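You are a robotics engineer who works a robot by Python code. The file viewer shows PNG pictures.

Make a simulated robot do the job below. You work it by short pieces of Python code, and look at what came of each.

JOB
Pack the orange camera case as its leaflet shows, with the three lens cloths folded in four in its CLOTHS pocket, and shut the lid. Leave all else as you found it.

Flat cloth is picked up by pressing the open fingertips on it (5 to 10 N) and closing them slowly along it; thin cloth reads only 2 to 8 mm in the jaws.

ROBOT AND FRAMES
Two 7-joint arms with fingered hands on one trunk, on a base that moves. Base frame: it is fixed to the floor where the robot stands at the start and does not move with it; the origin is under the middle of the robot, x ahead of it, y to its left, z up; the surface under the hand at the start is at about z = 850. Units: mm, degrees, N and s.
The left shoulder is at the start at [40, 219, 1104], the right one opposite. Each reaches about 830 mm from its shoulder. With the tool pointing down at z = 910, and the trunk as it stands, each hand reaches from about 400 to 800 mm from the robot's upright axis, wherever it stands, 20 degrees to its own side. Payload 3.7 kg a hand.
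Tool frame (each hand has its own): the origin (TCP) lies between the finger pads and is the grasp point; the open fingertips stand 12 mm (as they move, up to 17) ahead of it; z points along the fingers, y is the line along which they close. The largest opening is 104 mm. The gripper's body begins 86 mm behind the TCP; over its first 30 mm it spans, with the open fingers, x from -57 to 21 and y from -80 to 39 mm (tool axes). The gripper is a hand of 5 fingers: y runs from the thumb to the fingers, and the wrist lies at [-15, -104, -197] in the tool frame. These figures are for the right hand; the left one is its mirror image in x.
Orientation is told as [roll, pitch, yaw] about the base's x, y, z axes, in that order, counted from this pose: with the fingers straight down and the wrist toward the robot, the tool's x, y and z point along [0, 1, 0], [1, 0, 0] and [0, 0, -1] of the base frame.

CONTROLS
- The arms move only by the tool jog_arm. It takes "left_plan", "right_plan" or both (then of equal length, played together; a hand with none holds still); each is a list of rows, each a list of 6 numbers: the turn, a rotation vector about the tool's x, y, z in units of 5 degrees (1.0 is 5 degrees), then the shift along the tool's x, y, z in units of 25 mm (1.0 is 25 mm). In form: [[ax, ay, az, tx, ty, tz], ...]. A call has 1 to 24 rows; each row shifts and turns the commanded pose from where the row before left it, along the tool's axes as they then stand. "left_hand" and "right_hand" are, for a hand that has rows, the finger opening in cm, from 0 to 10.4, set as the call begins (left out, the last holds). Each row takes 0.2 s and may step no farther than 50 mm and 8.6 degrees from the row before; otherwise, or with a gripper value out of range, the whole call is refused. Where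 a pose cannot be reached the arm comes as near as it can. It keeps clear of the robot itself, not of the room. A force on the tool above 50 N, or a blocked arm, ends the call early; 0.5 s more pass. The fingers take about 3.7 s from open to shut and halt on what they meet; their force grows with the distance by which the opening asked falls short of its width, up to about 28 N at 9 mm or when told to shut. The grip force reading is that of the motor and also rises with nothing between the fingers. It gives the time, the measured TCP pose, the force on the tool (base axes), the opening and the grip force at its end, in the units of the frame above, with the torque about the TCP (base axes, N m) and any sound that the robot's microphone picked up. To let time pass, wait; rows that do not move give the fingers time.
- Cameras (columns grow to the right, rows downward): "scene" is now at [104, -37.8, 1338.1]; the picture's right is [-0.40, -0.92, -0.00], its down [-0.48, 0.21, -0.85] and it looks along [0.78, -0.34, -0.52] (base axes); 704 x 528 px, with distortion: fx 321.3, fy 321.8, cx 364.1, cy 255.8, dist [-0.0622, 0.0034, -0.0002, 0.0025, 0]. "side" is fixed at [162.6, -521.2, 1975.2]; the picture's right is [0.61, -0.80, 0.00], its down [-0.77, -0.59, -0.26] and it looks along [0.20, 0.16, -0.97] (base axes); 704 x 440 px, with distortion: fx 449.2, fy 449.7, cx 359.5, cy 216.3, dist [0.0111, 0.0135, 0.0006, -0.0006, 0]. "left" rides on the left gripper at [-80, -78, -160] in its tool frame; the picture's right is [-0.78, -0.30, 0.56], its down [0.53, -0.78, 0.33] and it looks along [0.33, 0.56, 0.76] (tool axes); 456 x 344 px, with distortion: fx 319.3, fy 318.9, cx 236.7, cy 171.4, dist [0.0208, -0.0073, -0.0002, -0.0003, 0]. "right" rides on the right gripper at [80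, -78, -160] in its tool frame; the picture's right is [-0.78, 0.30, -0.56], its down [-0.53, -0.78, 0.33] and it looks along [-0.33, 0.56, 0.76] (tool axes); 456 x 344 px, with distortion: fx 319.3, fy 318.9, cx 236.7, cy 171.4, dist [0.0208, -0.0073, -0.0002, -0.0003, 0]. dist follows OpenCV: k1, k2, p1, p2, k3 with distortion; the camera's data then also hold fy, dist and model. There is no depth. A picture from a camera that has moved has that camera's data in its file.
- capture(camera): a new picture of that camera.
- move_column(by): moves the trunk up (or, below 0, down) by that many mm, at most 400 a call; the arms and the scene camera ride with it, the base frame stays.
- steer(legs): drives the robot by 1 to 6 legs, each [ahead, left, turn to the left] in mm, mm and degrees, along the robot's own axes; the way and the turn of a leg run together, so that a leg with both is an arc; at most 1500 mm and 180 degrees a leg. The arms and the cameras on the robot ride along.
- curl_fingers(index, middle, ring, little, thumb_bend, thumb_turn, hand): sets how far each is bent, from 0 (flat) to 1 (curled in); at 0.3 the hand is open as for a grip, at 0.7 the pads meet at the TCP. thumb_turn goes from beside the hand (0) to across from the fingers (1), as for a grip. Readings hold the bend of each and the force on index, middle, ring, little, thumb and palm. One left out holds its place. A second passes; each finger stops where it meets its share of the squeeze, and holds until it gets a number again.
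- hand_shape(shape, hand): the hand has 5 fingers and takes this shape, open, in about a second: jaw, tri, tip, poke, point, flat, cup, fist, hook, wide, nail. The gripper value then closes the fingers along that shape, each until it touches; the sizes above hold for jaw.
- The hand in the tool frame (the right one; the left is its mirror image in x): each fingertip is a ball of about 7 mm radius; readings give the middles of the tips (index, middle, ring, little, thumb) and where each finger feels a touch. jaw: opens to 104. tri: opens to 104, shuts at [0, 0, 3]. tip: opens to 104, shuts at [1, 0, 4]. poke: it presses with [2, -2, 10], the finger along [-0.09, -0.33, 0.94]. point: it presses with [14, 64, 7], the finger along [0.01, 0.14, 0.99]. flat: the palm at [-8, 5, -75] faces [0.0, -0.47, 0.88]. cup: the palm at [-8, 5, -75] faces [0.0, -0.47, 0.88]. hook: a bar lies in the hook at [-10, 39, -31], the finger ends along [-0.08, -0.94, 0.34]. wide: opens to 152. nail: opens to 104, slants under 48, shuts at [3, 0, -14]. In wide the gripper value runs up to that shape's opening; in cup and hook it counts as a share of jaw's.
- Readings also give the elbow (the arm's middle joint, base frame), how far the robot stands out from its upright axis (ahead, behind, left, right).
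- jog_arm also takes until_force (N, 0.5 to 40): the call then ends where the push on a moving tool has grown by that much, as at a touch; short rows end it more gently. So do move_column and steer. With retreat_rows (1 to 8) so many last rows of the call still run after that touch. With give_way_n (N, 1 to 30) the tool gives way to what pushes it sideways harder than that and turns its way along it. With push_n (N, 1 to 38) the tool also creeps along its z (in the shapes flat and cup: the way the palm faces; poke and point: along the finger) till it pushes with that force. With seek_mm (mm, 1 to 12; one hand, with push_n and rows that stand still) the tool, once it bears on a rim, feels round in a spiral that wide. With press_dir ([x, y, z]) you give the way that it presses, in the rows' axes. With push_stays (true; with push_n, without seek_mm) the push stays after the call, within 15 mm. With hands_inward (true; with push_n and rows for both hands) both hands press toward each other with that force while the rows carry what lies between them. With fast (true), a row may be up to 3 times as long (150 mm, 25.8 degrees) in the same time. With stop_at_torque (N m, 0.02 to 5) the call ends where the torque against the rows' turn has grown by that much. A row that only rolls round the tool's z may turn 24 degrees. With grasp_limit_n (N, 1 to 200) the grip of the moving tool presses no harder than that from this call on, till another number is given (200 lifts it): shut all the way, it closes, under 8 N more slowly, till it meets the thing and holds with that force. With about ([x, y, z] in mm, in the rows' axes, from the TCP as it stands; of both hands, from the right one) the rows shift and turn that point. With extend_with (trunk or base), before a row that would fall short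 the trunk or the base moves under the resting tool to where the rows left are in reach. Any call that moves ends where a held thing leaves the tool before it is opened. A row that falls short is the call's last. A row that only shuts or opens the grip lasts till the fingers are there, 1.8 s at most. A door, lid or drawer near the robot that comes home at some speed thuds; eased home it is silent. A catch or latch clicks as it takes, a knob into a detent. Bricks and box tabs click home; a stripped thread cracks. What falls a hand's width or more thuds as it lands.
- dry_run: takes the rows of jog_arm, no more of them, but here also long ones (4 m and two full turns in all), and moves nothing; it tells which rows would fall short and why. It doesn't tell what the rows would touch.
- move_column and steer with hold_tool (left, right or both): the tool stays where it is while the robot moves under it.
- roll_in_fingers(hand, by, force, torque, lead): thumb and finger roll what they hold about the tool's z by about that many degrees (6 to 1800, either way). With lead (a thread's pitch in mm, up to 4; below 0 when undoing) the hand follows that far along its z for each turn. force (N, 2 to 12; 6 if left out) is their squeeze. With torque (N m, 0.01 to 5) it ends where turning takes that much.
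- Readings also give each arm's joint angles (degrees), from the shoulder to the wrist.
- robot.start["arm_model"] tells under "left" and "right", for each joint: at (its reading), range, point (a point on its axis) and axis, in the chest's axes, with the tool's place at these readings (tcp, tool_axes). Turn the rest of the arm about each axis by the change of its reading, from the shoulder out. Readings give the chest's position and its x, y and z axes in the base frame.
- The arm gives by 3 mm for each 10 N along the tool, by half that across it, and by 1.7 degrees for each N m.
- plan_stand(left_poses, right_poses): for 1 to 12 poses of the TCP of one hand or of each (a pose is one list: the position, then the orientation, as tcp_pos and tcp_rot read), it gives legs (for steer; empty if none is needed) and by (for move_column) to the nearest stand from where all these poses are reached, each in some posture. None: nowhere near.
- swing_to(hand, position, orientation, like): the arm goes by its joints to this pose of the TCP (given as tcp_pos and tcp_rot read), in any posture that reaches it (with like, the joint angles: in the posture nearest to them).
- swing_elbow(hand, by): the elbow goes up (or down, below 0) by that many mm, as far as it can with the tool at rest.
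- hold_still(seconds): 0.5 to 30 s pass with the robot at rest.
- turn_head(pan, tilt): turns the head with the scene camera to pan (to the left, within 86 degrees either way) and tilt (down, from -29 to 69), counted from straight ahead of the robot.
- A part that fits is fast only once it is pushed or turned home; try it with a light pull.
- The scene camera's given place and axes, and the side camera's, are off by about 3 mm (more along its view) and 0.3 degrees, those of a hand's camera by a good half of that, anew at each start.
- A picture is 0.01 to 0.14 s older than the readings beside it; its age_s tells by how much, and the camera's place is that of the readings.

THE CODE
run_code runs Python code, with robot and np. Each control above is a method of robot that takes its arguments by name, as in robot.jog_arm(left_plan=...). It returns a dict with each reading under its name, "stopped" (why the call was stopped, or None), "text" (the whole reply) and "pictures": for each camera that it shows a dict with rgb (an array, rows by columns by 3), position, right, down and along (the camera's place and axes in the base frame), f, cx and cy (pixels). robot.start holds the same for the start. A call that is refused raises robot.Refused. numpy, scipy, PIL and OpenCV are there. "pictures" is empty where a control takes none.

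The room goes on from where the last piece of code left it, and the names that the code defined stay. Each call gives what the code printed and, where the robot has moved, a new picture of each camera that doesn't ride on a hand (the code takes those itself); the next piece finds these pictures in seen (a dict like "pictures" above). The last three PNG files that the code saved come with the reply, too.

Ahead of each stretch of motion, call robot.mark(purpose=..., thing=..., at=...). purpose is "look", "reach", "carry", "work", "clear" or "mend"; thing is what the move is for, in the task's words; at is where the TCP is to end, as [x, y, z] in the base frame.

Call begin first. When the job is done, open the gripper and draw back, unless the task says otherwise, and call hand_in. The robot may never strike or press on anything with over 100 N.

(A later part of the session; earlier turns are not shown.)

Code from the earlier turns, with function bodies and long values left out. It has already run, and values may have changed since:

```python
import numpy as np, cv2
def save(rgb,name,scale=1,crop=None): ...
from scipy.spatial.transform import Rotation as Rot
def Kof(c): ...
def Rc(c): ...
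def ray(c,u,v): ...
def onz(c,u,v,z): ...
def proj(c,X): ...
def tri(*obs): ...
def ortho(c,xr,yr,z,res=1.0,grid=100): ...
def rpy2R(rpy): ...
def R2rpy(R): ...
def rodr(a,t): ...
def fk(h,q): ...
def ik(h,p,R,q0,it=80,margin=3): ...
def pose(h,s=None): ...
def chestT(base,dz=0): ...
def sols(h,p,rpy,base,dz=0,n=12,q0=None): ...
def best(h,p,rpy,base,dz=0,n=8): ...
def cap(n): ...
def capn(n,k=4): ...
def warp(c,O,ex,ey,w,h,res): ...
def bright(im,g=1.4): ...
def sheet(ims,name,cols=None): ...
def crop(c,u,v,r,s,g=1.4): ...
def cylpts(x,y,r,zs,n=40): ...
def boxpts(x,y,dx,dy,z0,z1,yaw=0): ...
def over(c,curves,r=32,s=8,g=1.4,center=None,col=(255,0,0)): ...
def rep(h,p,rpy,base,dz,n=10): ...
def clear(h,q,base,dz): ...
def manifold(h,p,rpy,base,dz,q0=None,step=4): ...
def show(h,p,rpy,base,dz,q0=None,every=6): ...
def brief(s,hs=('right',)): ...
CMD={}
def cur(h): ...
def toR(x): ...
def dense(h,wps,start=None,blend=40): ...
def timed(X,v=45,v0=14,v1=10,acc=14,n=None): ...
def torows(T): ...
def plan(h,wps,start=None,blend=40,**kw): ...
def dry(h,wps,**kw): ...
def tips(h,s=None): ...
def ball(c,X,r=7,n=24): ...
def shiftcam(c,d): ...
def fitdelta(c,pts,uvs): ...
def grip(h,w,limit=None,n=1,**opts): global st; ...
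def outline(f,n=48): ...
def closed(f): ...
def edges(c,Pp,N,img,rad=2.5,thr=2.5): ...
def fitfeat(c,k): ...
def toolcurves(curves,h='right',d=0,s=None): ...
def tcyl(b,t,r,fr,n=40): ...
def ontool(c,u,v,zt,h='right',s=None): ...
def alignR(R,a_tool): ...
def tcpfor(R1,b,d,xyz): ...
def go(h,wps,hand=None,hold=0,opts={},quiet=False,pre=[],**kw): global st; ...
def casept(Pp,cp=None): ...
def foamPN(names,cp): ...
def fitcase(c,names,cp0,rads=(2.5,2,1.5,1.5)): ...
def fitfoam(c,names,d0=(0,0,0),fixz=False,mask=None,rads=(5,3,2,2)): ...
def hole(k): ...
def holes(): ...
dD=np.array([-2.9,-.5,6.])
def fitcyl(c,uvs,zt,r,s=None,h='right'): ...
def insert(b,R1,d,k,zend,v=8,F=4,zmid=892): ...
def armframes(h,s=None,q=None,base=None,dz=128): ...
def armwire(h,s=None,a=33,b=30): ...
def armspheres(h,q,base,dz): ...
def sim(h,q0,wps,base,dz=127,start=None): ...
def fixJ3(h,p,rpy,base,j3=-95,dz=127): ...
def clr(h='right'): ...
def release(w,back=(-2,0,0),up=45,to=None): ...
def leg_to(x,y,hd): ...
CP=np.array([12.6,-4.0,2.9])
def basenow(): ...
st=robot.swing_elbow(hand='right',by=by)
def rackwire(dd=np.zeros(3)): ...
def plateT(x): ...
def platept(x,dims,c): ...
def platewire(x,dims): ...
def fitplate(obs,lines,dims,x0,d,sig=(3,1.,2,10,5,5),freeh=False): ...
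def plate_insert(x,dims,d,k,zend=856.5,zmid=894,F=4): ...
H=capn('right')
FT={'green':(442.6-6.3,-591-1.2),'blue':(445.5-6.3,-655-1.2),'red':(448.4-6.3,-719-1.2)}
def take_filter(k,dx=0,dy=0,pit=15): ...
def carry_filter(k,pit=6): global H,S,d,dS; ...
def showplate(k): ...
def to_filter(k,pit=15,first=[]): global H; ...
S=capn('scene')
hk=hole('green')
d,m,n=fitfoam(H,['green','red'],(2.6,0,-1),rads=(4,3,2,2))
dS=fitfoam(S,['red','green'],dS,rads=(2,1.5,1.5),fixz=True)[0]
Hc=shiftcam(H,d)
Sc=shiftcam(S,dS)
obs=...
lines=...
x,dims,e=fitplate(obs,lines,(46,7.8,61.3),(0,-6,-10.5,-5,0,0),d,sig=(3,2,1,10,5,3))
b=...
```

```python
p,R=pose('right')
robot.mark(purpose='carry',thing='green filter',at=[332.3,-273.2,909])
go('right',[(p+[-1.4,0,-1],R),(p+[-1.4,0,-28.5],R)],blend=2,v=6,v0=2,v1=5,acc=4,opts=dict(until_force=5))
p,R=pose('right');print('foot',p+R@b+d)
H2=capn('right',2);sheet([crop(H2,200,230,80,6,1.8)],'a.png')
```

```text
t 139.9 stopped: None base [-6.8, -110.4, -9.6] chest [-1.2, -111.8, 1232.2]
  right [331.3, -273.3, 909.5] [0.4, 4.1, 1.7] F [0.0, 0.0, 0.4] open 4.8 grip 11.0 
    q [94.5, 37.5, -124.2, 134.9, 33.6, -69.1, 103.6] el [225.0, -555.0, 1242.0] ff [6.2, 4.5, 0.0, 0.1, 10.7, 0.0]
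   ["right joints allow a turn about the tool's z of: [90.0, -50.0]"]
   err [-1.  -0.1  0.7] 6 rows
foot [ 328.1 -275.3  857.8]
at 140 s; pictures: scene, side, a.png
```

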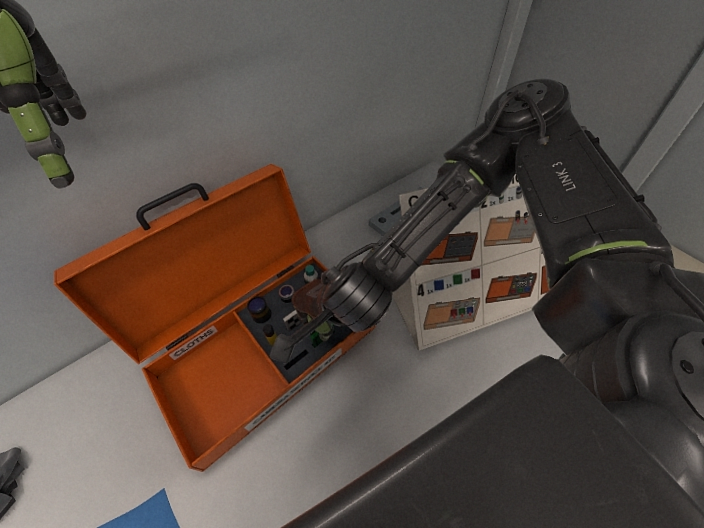

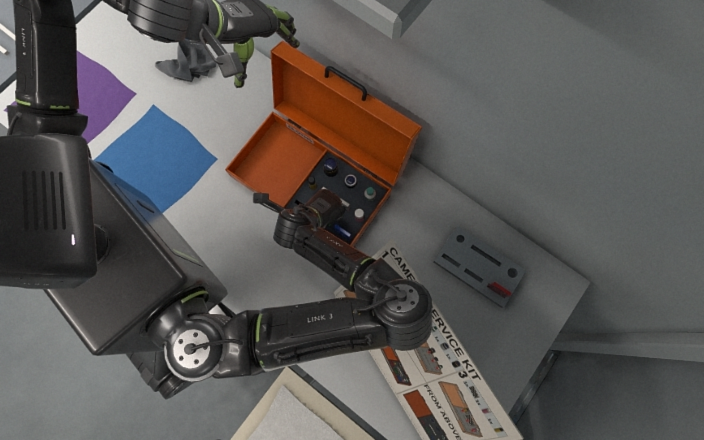

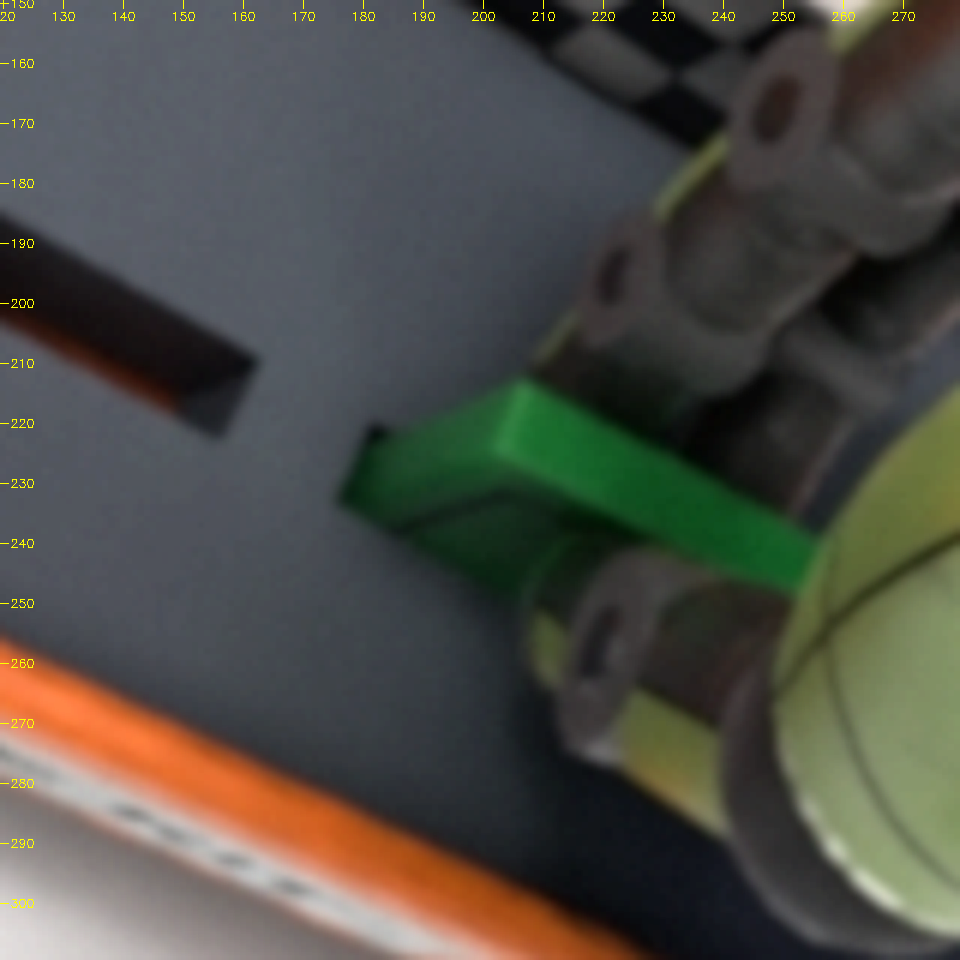

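```python
robot.mark(purpose='clear',thing='green filter',at=[331,-273,980])
grip('right',2.0)
to_filter('red',14)
```

```text
t 141.2 stopped: None base [-6.8, -110.4, -9.6] chest [-1.2, -111.8, 1232.2]
  right [331.2, -273.3, 909.6] [0.4, 4.1, 1.7] F [0.0, 0.2, 0.0] open 20.4 grip 0.1 
    q [94.5, 37.5, -124.2, 134.9, 33.6, -69.1, 103.6] el [225.0, -555.0, 1242.0] ff [0.1, 0.0, 0.0, 0.0, 0.0, 0.0]
   ["right joints allow a turn about the tool's z of: [90.0, -50.0]"]
   tips [[8.8, 16.8, 3.5], [-9.3, 16.9, 4.3], [-25.1, -6.0, -56.1], [-37.2, -7.9, -63.2], [-1.4, -16.9, 3.1]]
[35.5 77.1]
t 145.3 stopped: None base [-6.8, -110.4, -9.6] chest [-1.3, -113.4, 1233.3]
  right [442.1, -720.7, 956.8] [-0.1, 14.1, 2.6] F [0.3, -0.4, 0.2] open 25.6 grip 0.0 
    q [96.9, 60.1, -117.0, 53.9, 115.5, -54.0, -25.8] el [124.1, -625.0, 1246.0] ff [0.0, 0.1, 0.1, 0.0, 0.1, 0.0]
   ["right joints allow a turn about the tool's z of: [120.0, -20.0]"]
   err [ 0.  -0.5 -1.2] 15 rows
[ 62. 294.] [ 24.6 287.6]
at 145 s; pictures: scene, side, a.png
```

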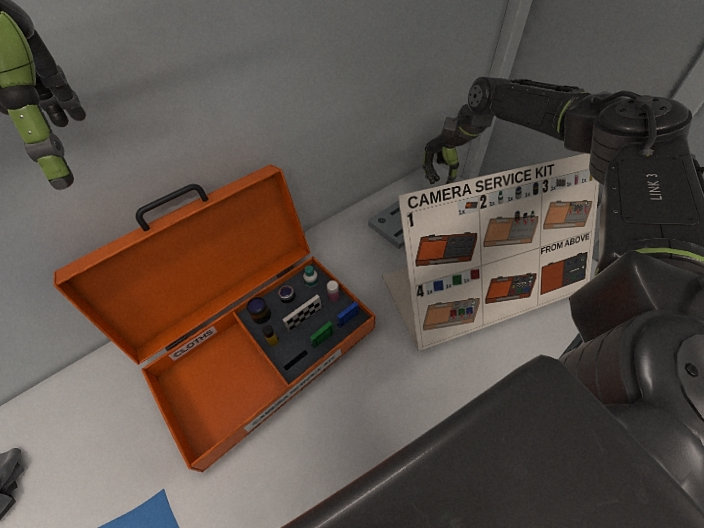

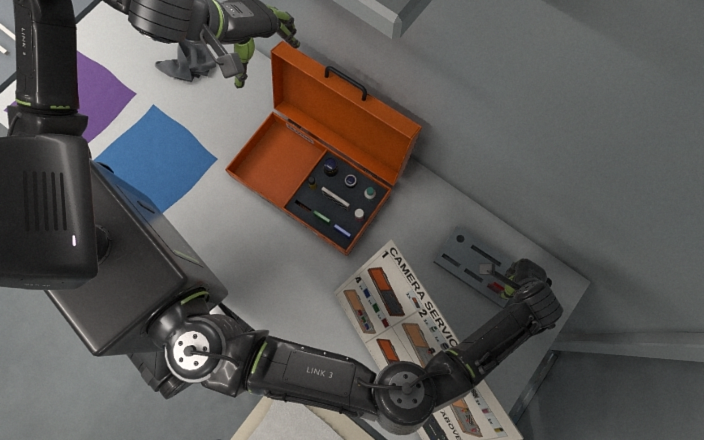

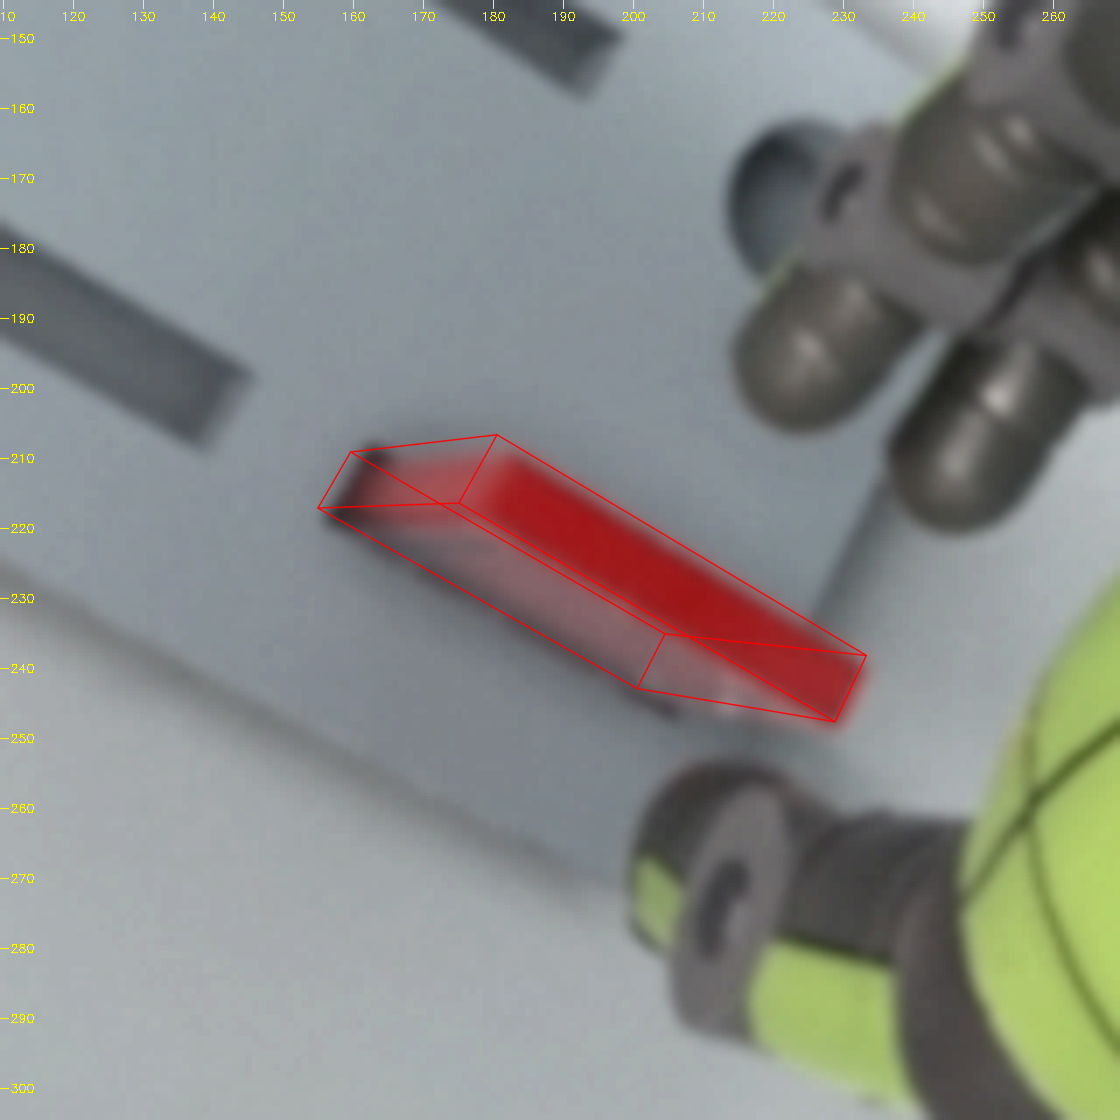

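```python
take_filter('red',-1.5,-1.3,14)
carry_filter('red',5)
hk=hole('red')
d,m,n=fitfoam(H,['red'],(2.1,0,-.7),rads=(4,3,2,2),fixz=True);print(d,m,n)
dS=fitfoam(S,['red'],dS,rads=(2,1.5,1.5),fixz=True)[0];print(dS)
sheet([over(shiftcam(H,d),holes(),80,6,2,center=hk+[0,0,30]),over(shiftcam(S,dS),holes(),30,16,2,center=hk+[0,0,30])],'b.png')
```

```text
t 146.2 stopped: None base [-6.8, -110.4, -9.6] chest [-1.2, -113.5, 1233.3]
  right [442.8, -720.6, 908.7] [0.0, 14.2, 2.6] F [0.4, -0.1, 0.2] open 25.6 grip 0.1 
    q [88.8, 58.0, -114.4, 50.0, 118.0, -49.5, -29.0] el [135.1, -620.2, 1222.1] ff [0.1, 0.0, 0.1, 0.1, 0.1, 0.0]
   ["right joints allow a turn about the tool's z of: [110.0, -20.0]"]
   err [-0.3  0.9  0.2] 3 rows
[ 27. 288.]
t 147.7 stopped: None base [-6.8, -110.4, -9.6] chest [-0.9, -113.5, 1233.3]
  right [442.9, -720.7, 908.8] [-0.1, 14.0, 2.6] F [1.5, -0.1, 0.4] open 3.6 grip 10.7 
    q [88.8, 58.1, -114.4, 50.2, 117.9, -49.4, -28.9] el [134.2, -620.9, 1222.0] ff [5.7, 5.9, 0.0, 0.0, 10.4, 0.0]
   ["right joints allow a turn about the tool's z of: [110.0, -20.0]"]
   tips [[8.7, 8.8, 4.5], [-7.9, 9.3, 4.0], [-24.8, -7.4, -59.1], [-35.8, -8.2, -65.0], [1.9, -10.0, 3.1]]
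(array([ 103.2,   24.4, -119.2,  135.6,   48. ,  -72.6,  109.8]), array([26.7, 74.3]), np.float64(0.29960061068752514), array([ 267. , -497.1, 1292.7]))
17 rows: every row is in reach
right fingertips at the last pose, as now bent (base frame): [[335.0, -205.0, 906.0], [336.0, -222.0, 906.0], [321.0, -240.0, 969.0], [320.0, -251.0, 975.0], [316.0, -214.0, 907.0]]
t 152.3 stopped: None base [-6.8, -110.4, -9.6] chest [-1.2, -111.4, 1232.3]
  right [326.9, -215.5, 962.6] [0.3, 5.0, 2.9] F [-0.1, -0.2, 0.2] open 4.4 grip 10.6 
    q [105.3, 24.5, -120.1, 135.9, 48.7, -71.2, 110.2] el [262.0, -497.2, 1300.8] ff [5.7, 4.8, 0.0, 0.0, 10.7, 0.0]
   ["right joints allow a turn about the tool's z of: [80.0, -50.0]"]
   err [ 1.4 -0.9  2.6] 18 rows
[127. 138.] [[8.7, 8.8, 4.5], [-7.9, 9.3, 4.0], [-25.3, -3.4, -64.7], [-37.5, -5.5, -69.5], [0.5, -8.5, 3.7]]
[ 2.2 -0.2 -0.7] 0.17 31
[-0.7 -0.1  0.1]
at 152 s; pictures: scene, side, b.png
```

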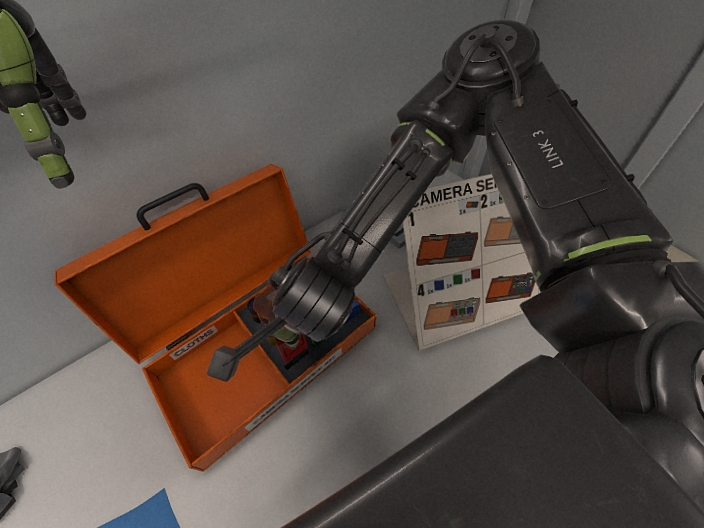

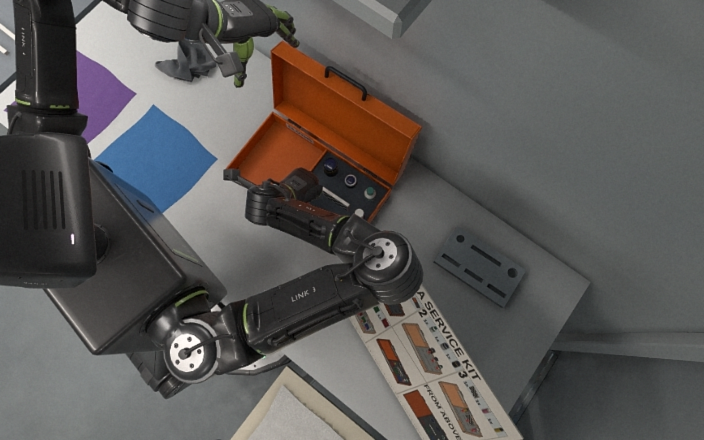

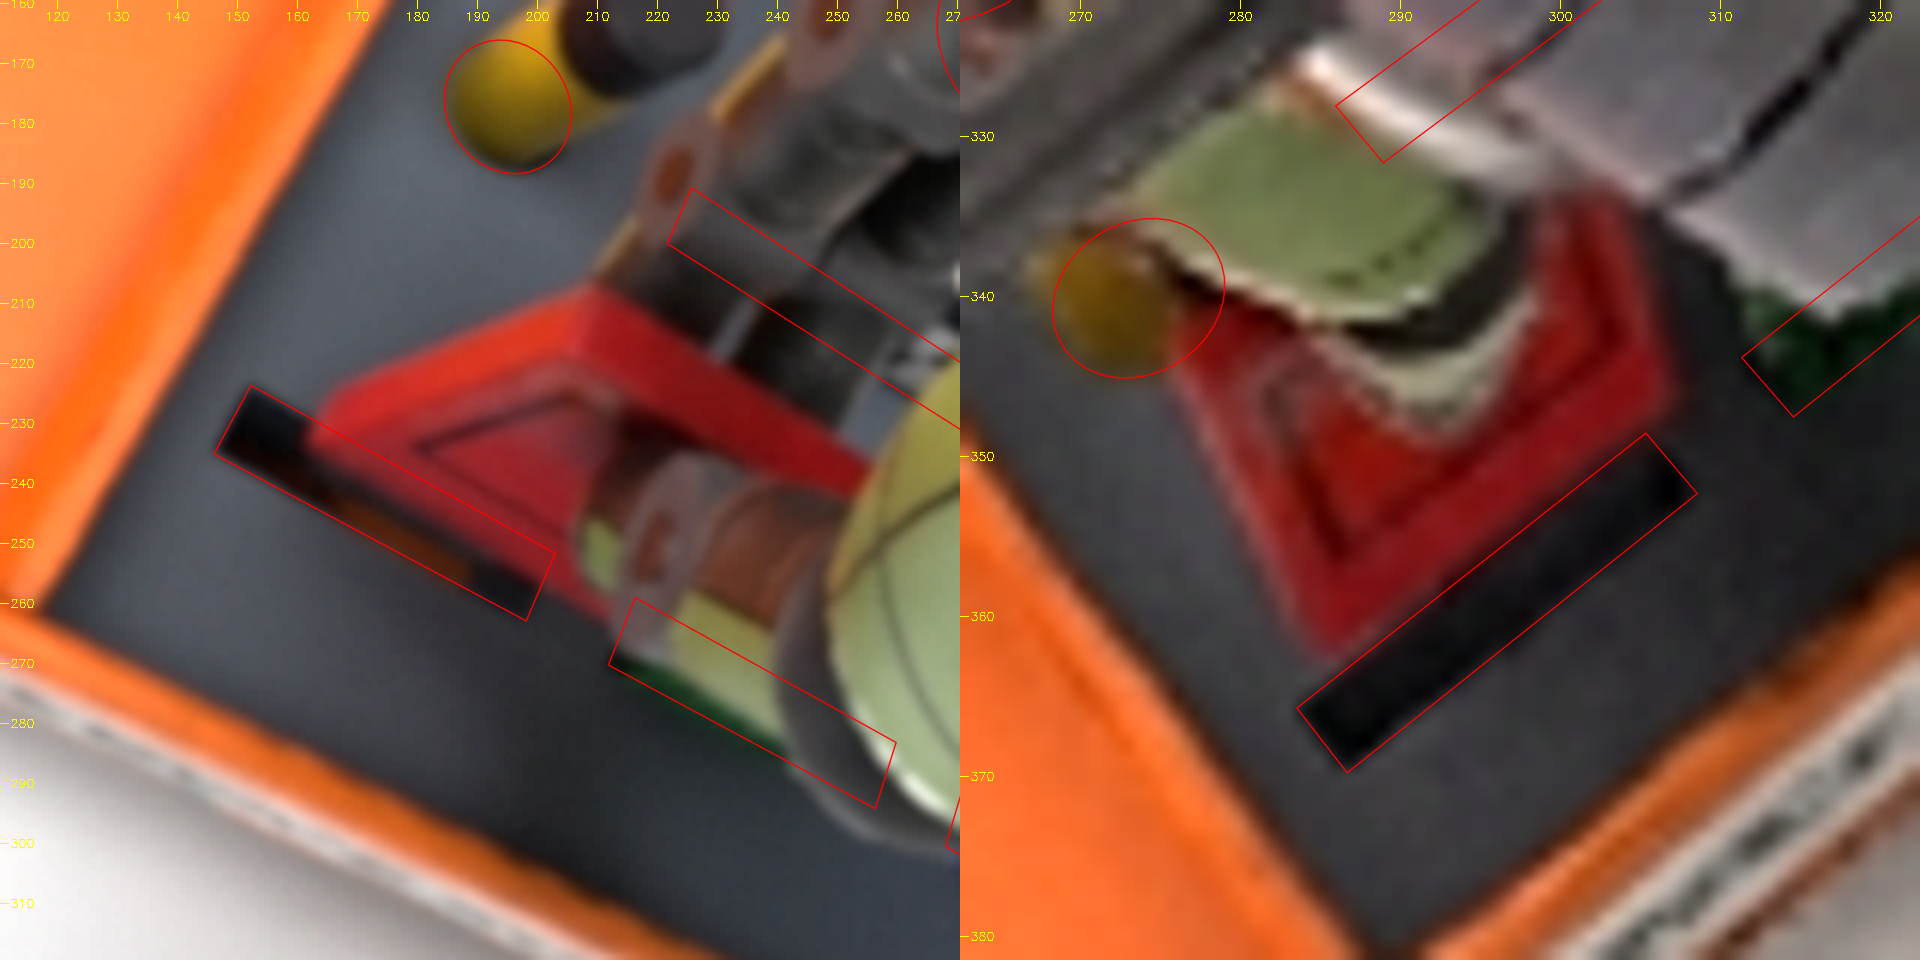

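```python
Hc=shiftcam(H,d);Sc=shiftcam(S,dS)
obs=[(Hc,(1,1,0),(210,205.7),1),(Hc,(1,-1,0),(204,218),1),(Hc,(1,-1,1),(160.8,233.7),1),(Hc,(1,1,1),(165.5,224.3),1),
     (Sc,(1,-1,1),(285.3,362.9),1.5),(Sc,(-1,-1,1),(307.3,346.5),1.5)]
lines=[(Hc,(1,1,0),(-1,1,0),(252,233),2),(Hc,(1,-1,1),(-1,-1,1),(210,262),2),(Sc,(-1,-1,0),(-1,-1,1),(303.8,335),1),(Sc,(1,1,0),(1,1,1),(276,345.5),1)]
x,dims,e=fitplate(obs,lines,(46,7.8,61.3),(0,-4,-10,-3,0,0),d,sig=(3,2,.7,10,5,3));print(x,dims,e)
showplate('red')
if np.abs(e).max()<1.6:
    p,R=pose('right');CMD['right']=(p-.5*np.array([1.4,-.9,2.6]),R)
    R1,b=plate_insert(x,dims,d,'red',zend=857.5);CMD.clear()
    H2=capn('right',2);sheet([crop(H2,200,230,80,6,1.8)],'a.png')
```

```text
[ -1.3  -3.4 -10.1  -2.    1.5   0.3] (46, 7.8, np.float64(61.30052078765435)) [-0.3 -0.   0.4 -0.2  0.   0.3  0.3 -0.2 -0.1  0.5 -0.   0.1  0.1 -0.1  0.  -0.1 -0.2  0.1 -0.1  0.1  0.1  0.1  0. ]
[ 323.3 -215.4  911.1] [ 325.5 -213.6  884. ]
[-1.5  2.   3.2] [ 0.3 -1.3 51.1]
t 154.8 stopped: None base [-6.8, -110.4, -9.6] chest [-1.2, -111.3, 1232.8]
  right [326.2, -212.1, 909.8] [-1.3, 2.1, 3.2] F [-0.3, -0.1, -0.2] open 4.4 grip 11.3 
    q [96.8, 19.9, -125.9, 133.1, 35.4, -75.0, 116.1] el [281.1, -477.0, 1258.0] ff [5.8, 4.7, 0.0, 0.0, 10.7, 0.0]
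   ["right joints allow a turn about the tool's z of: [80.0, -60.0]"]
   err [-0.1  0.2  0.5] 8 rows
foot [ 325.3 -213.3  858.1]
at 155 s; pictures: scene, side, b.png, a.png
```

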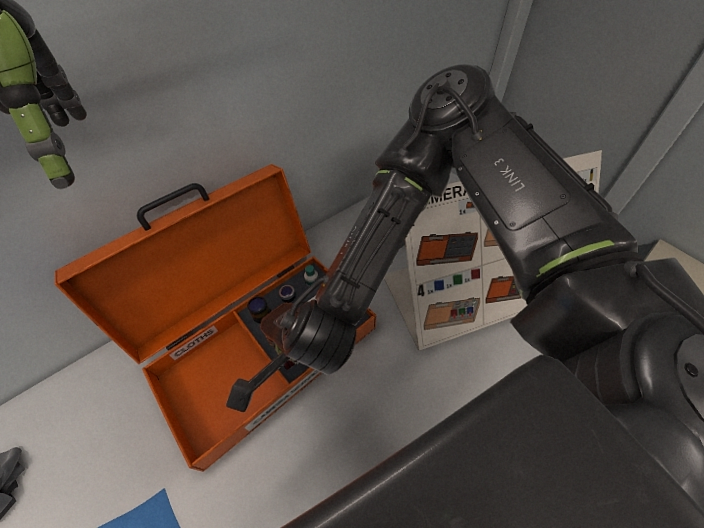

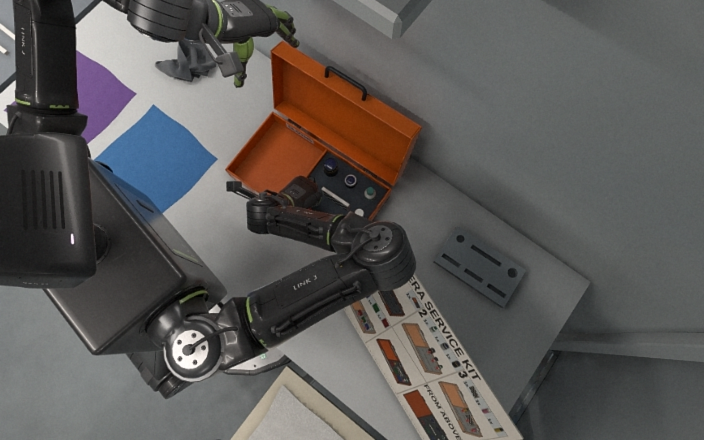

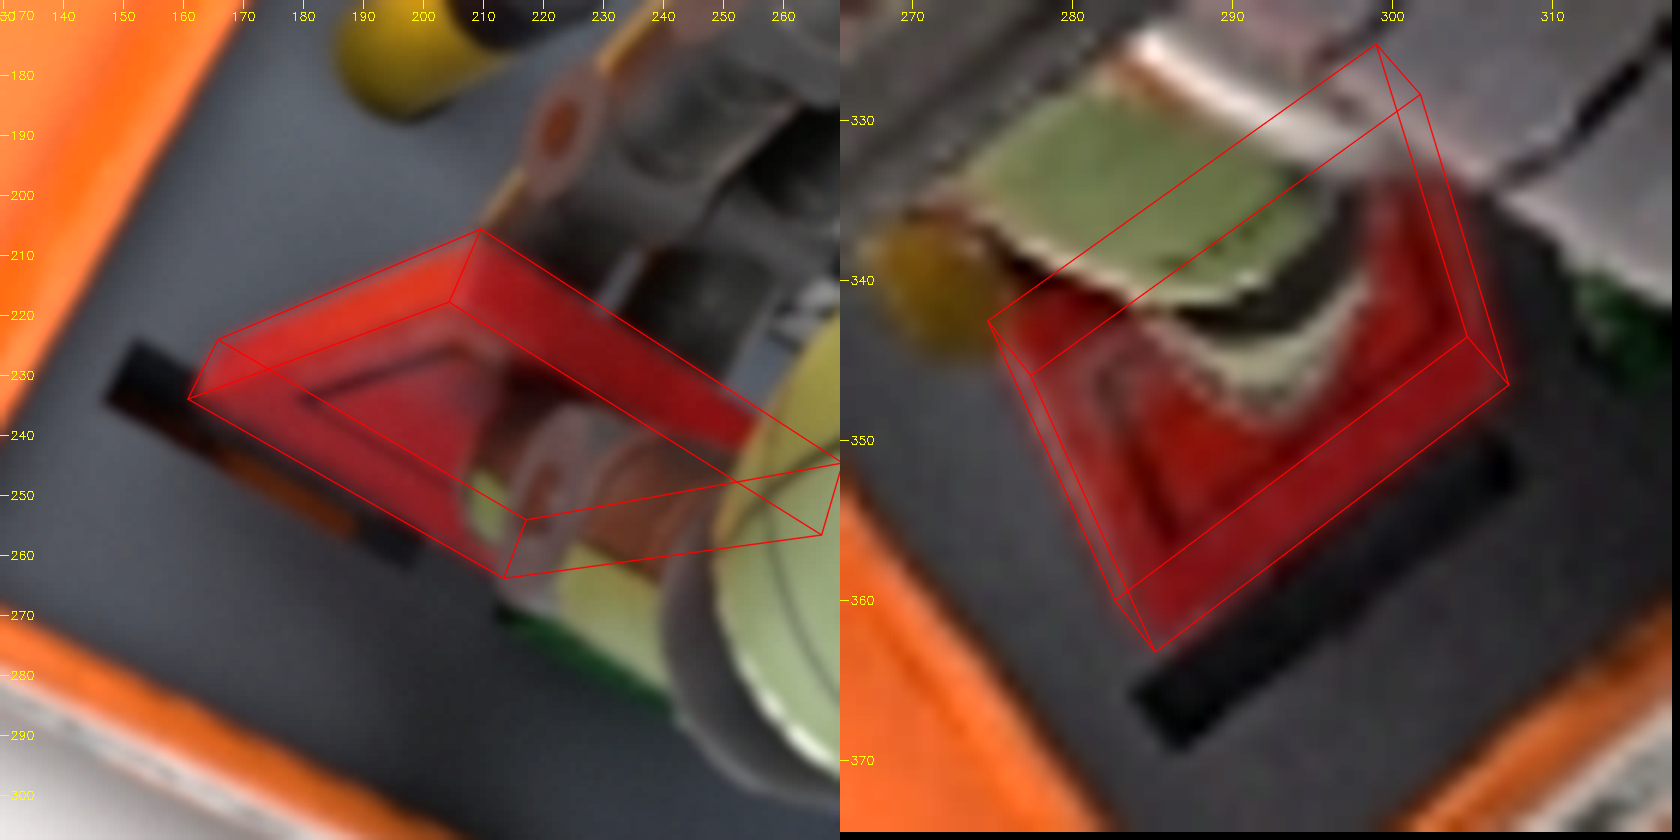

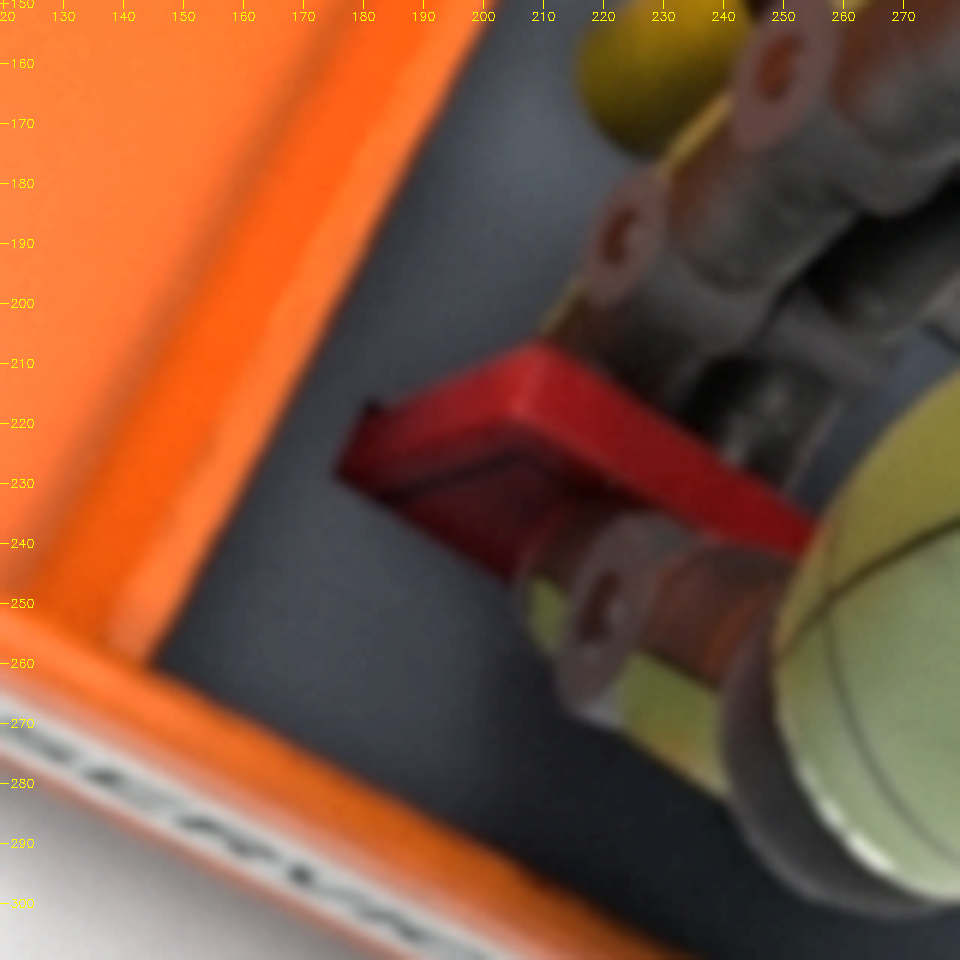

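```python
robot.mark(purpose='clear',thing='red filter',at=[345,-230,1040])
grip('right',1.8)
p,R=pose('right')
go('right',[(p+[0,0,60],R),((350,-235,1040),(0,0,-6))],v=36,v0=12,blend=25)
Dfoam=capn('side')
robot.mark(purpose='reach',thing='blue cloth',at=[140,120,1040])
st=robot.steer(legs=[leg_to(-240,185,0)]);brief(st,('right','left'))
st=robot.turn_head(pan=0,tilt=54)
st=robot.hand_shape(shape='tri',hand='left')
S=capn('scene');D=capn('side')
sheet([ortho(S,(0,620),(-200,680),851,.8,50),ortho(shiftcam(D,dD),(0,620),(-200,680),851,.8,50)],'a.png',1)
sheet([crop(S,545,240,70,7)],'b.png')
```

```text
t 156.1 stopped: None base [-6.8, -110.4, -9.6] chest [-1.2, -111.2, 1232.8]
  right [326.3, -212.0, 910.1] [-1.3, 2.1, 3.2] F [0.1, -0.1, 0.2] open 18.4 grip 0.0 
    q [96.8, 20.0, -125.8, 133.1, 35.4, -75.0, 116.1] el [281.1, -477.0, 1258.0] ff [0.1, 0.0, 0.1, 0.0, 0.0, 0.0]
   ["right joints allow a turn about the tool's z of: [80.0, -60.0]"]
   tips [[8.6, 15.3, 3.6], [-8.8, 16.7, 4.1], [-24.6, -7.2, -57.8], [-35.4, -9.2, -64.3], [0.9, -17.2, 2.8]]
t 158.2 stopped: None base [-6.8, -110.4, -9.6] chest [-1.3, -111.4, 1232.0]
  right [349.8, -234.6, 1040.0] [-0.4, -0.2, -5.8] F [0.1, 0.0, 0.3] open 18.4 grip 0.1 
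    q [115.8, 27.7, -113.2, 137.0, 60.8, -77.0, 111.1] el [236.1, -507.7, 1351.9] ff [0.0, 0.1, 0.0, 0.1, 0.0, 0.1]
   ["right joints allow a turn about the tool's z of: [120.0, -60.0]"]
   err [-0.2  0.4  0. ] 6 rows
t 160.5 stopped: None base [-236.2, 186.9, -0.5] chest [-239.1, 190.6, 1232.1]
  right [128.9, 123.3, 1040.0] [-0.5, -0.3, 3.3] F [-0.4, 0.3, 0.4] open 18.4 grip 0.0 
    q [115.6, 27.9, -113.4, 136.9, 60.6, -76.8, 110.9] el [62.0, -168.0, 1350.9] ff [0.0, 0.1, 0.0, 0.0, 0.0, 0.0]
  left [184.0, 248.5, 1310.1] [-0.3, -0.1, 0.0] F [-0.4, -0.1, 0.0] open 103.6 grip 0.0 
    q [129.9, 28.1, -84.0, 102.0, 93.9, -96.9, 74.8] el [27.0, 535.1, 1420.1] ff [0.1, 0.0, 0.1, 0.0, 0.1, 0.0]
at 163 s; pictures: scene, side, a.png, b.png
```

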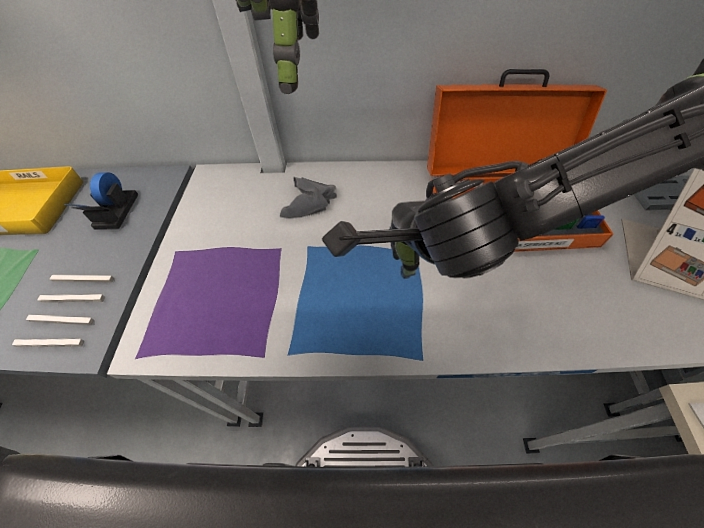

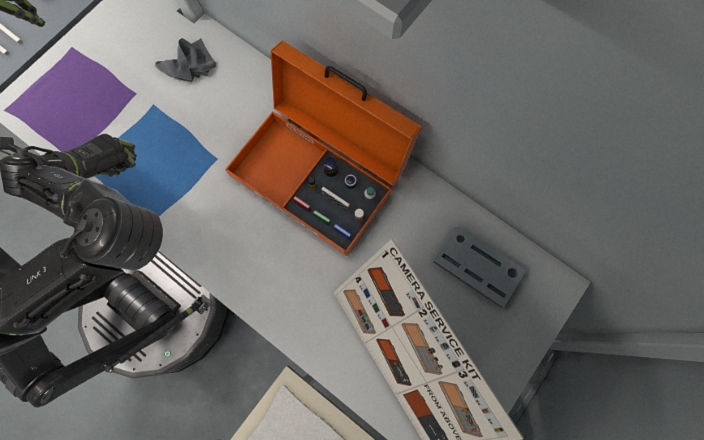

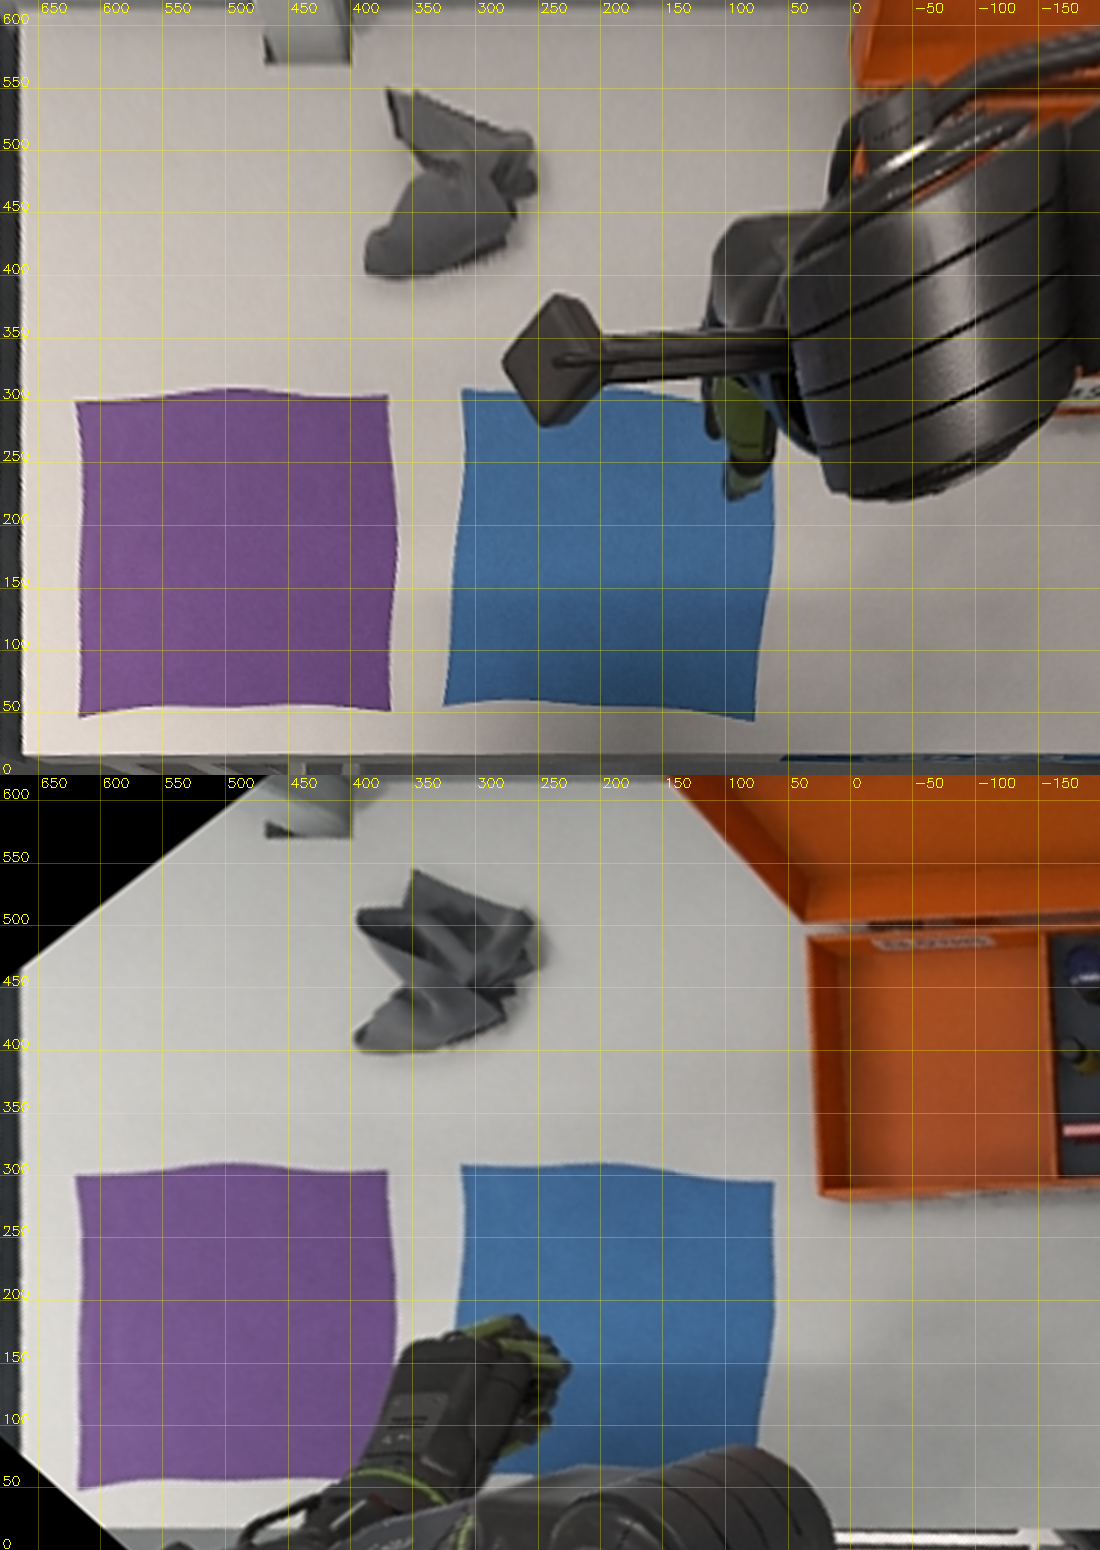

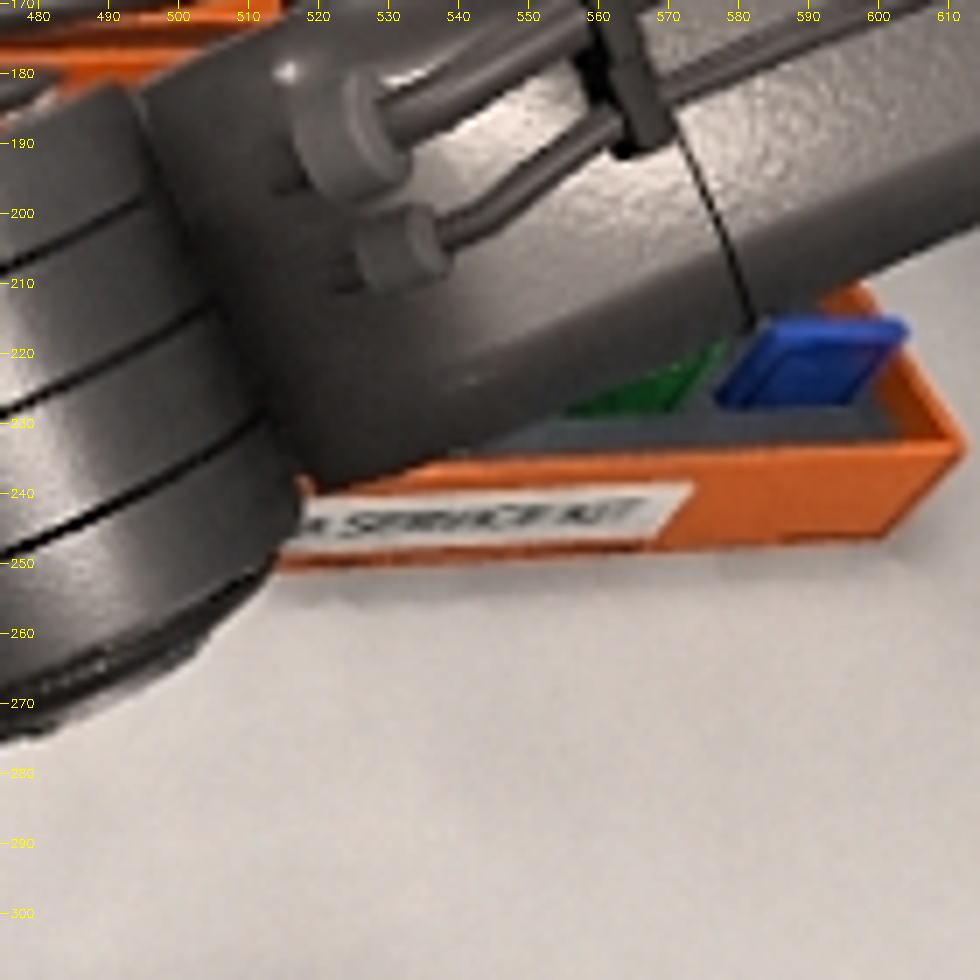

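```python
def plan2(wl,wr,blend=40,**kw):
    Xs={h:dense(h,w,None,blend) for h,w in (('left',wl),('right',wr))}
    n=max(len(timed(X,**kw))-1 for X in Xs.values())
    return {h:timed(X,n=n,**kw) for h,X in Xs.items()}
def go2(wl,wr,hand=None,hold=0,opts={},check=True,**kw):
    global st
    T=plan2(wl,wr,**kw);rows={h:torows(T[h])+[[0.]*6]*hold for h in T};n=len(rows['left'])
    if check and n<=24:
        o=robot.dry_run(left_plan=rows['left'],right_plan=rows['right'])
        if 'every row is in reach' not in o['text']: print(o['text']);return None
    k=int(np.ceil(n/24));per=int(np.ceil(n/k))
    for i in range(0,n,per):
        a={h+'_plan':rows[h][i:i+per] for h in rows};a.update(opts)
        if hand is not None and i==0:
            hl,hr=hand if isinstance(hand,(tuple,list)) else (hand,hand)
            if hl is not None:a['left_hand']=hl
            if hr is not None:a['right_hand']=hr
        st=robot.jog_arm(**a)
        if st['stopped']: break
    brief(st,('left','right'));print('   err',[np.array(st[h+'_tcp_pos'])-T[h][-1][0] for h in T],n,'rows');return st
def Rz(a): return Rot.from_euler('z',a,degrees=True).as_matrix()
def RL(a,pit=0): return Rz(a)@rpy2R((-4,pit,-8))
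def RR(a,pit=0): return Rz(a)@rpy2R((4,pit,8))
print('right cam y',(RR(0)@[80,-78,-160])[1],'left',(RL(0)@[-80,-78,-160])[1])
pl=np.array([181,297.]);pr=np.array([169.5-3,84.5]);ang=-3.2
robot.mark(purpose='reach',thing='blue cloth',at=[pr[0],pr[1],861])
go2([((181,305,1000),RL(ang)),((pl[0],pl[1],895),RL(ang))],[((160,85,960),RR(ang)),((pr[0],pr[1],895),RR(ang))],hand=6.0)
HL=capn('left');HR=capn('right');S=capn('scene')
sheet([ortho(c,(30,330),(30,360),851,.6,50) for c in (HL,HR)],'a.png')
T=np.vstack([tips('left')[[0,1,4]],tips('right')[[0,1,4]]]);print(T)
sheet([over(S,[ball(S,t) for t in T],110,5)],'b.png')
```

```text
right cam y 57.12054679896936 left -57.12054679896936
t 166.2 stopped: None base [-236.2, 186.9, -0.5] chest [-234.7, 187.3, 1231.4]
  left [181.2, 296.4, 895.5] [-3.9, -0.1, -11.2] F [-0.1, -0.5, -0.1] open 59.6 grip 0.0 
    q [81.4, 45.9, -111.1, 125.5, 28.9, -62.8, 90.8] el [38.0, 618.0, 1189.9] ff [0.0, 0.0, 0.0, 0.0, 0.0, 0.0]
  right [166.1, 84.3, 895.1] [3.8, -0.1, 5.0] F [-0.2, -0.1, 0.3] open 58.0 grip 0.0 
    q [92.1, 36.6, -124.4, 127.3, 28.3, -65.7, 109.3] el [62.0, -211.0, 1231.0] ff [0.0, 0.0, 0.1, 0.1, 0.0, 0.0]
   ["left joints allow a turn about the tool's z of: [50.0, -100.0]", "right joints allow a turn about the tool's z of: [90.0, -60.0]"]
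   err [array([ 0.2, -0.6,  0.5]), array([-0.4, -0.2,  0.1])] 12 rows
[[216.1 280.4 892.4]
 [218.5 297.4 890.2]
 [143.  303.  892.8]
 [201.   95.7 891.5]
 [203.2  79.6 890.1]
 [128.2  80.7 892.1]]
at 166 s; pictures: scene, side, a.png, b.png
```

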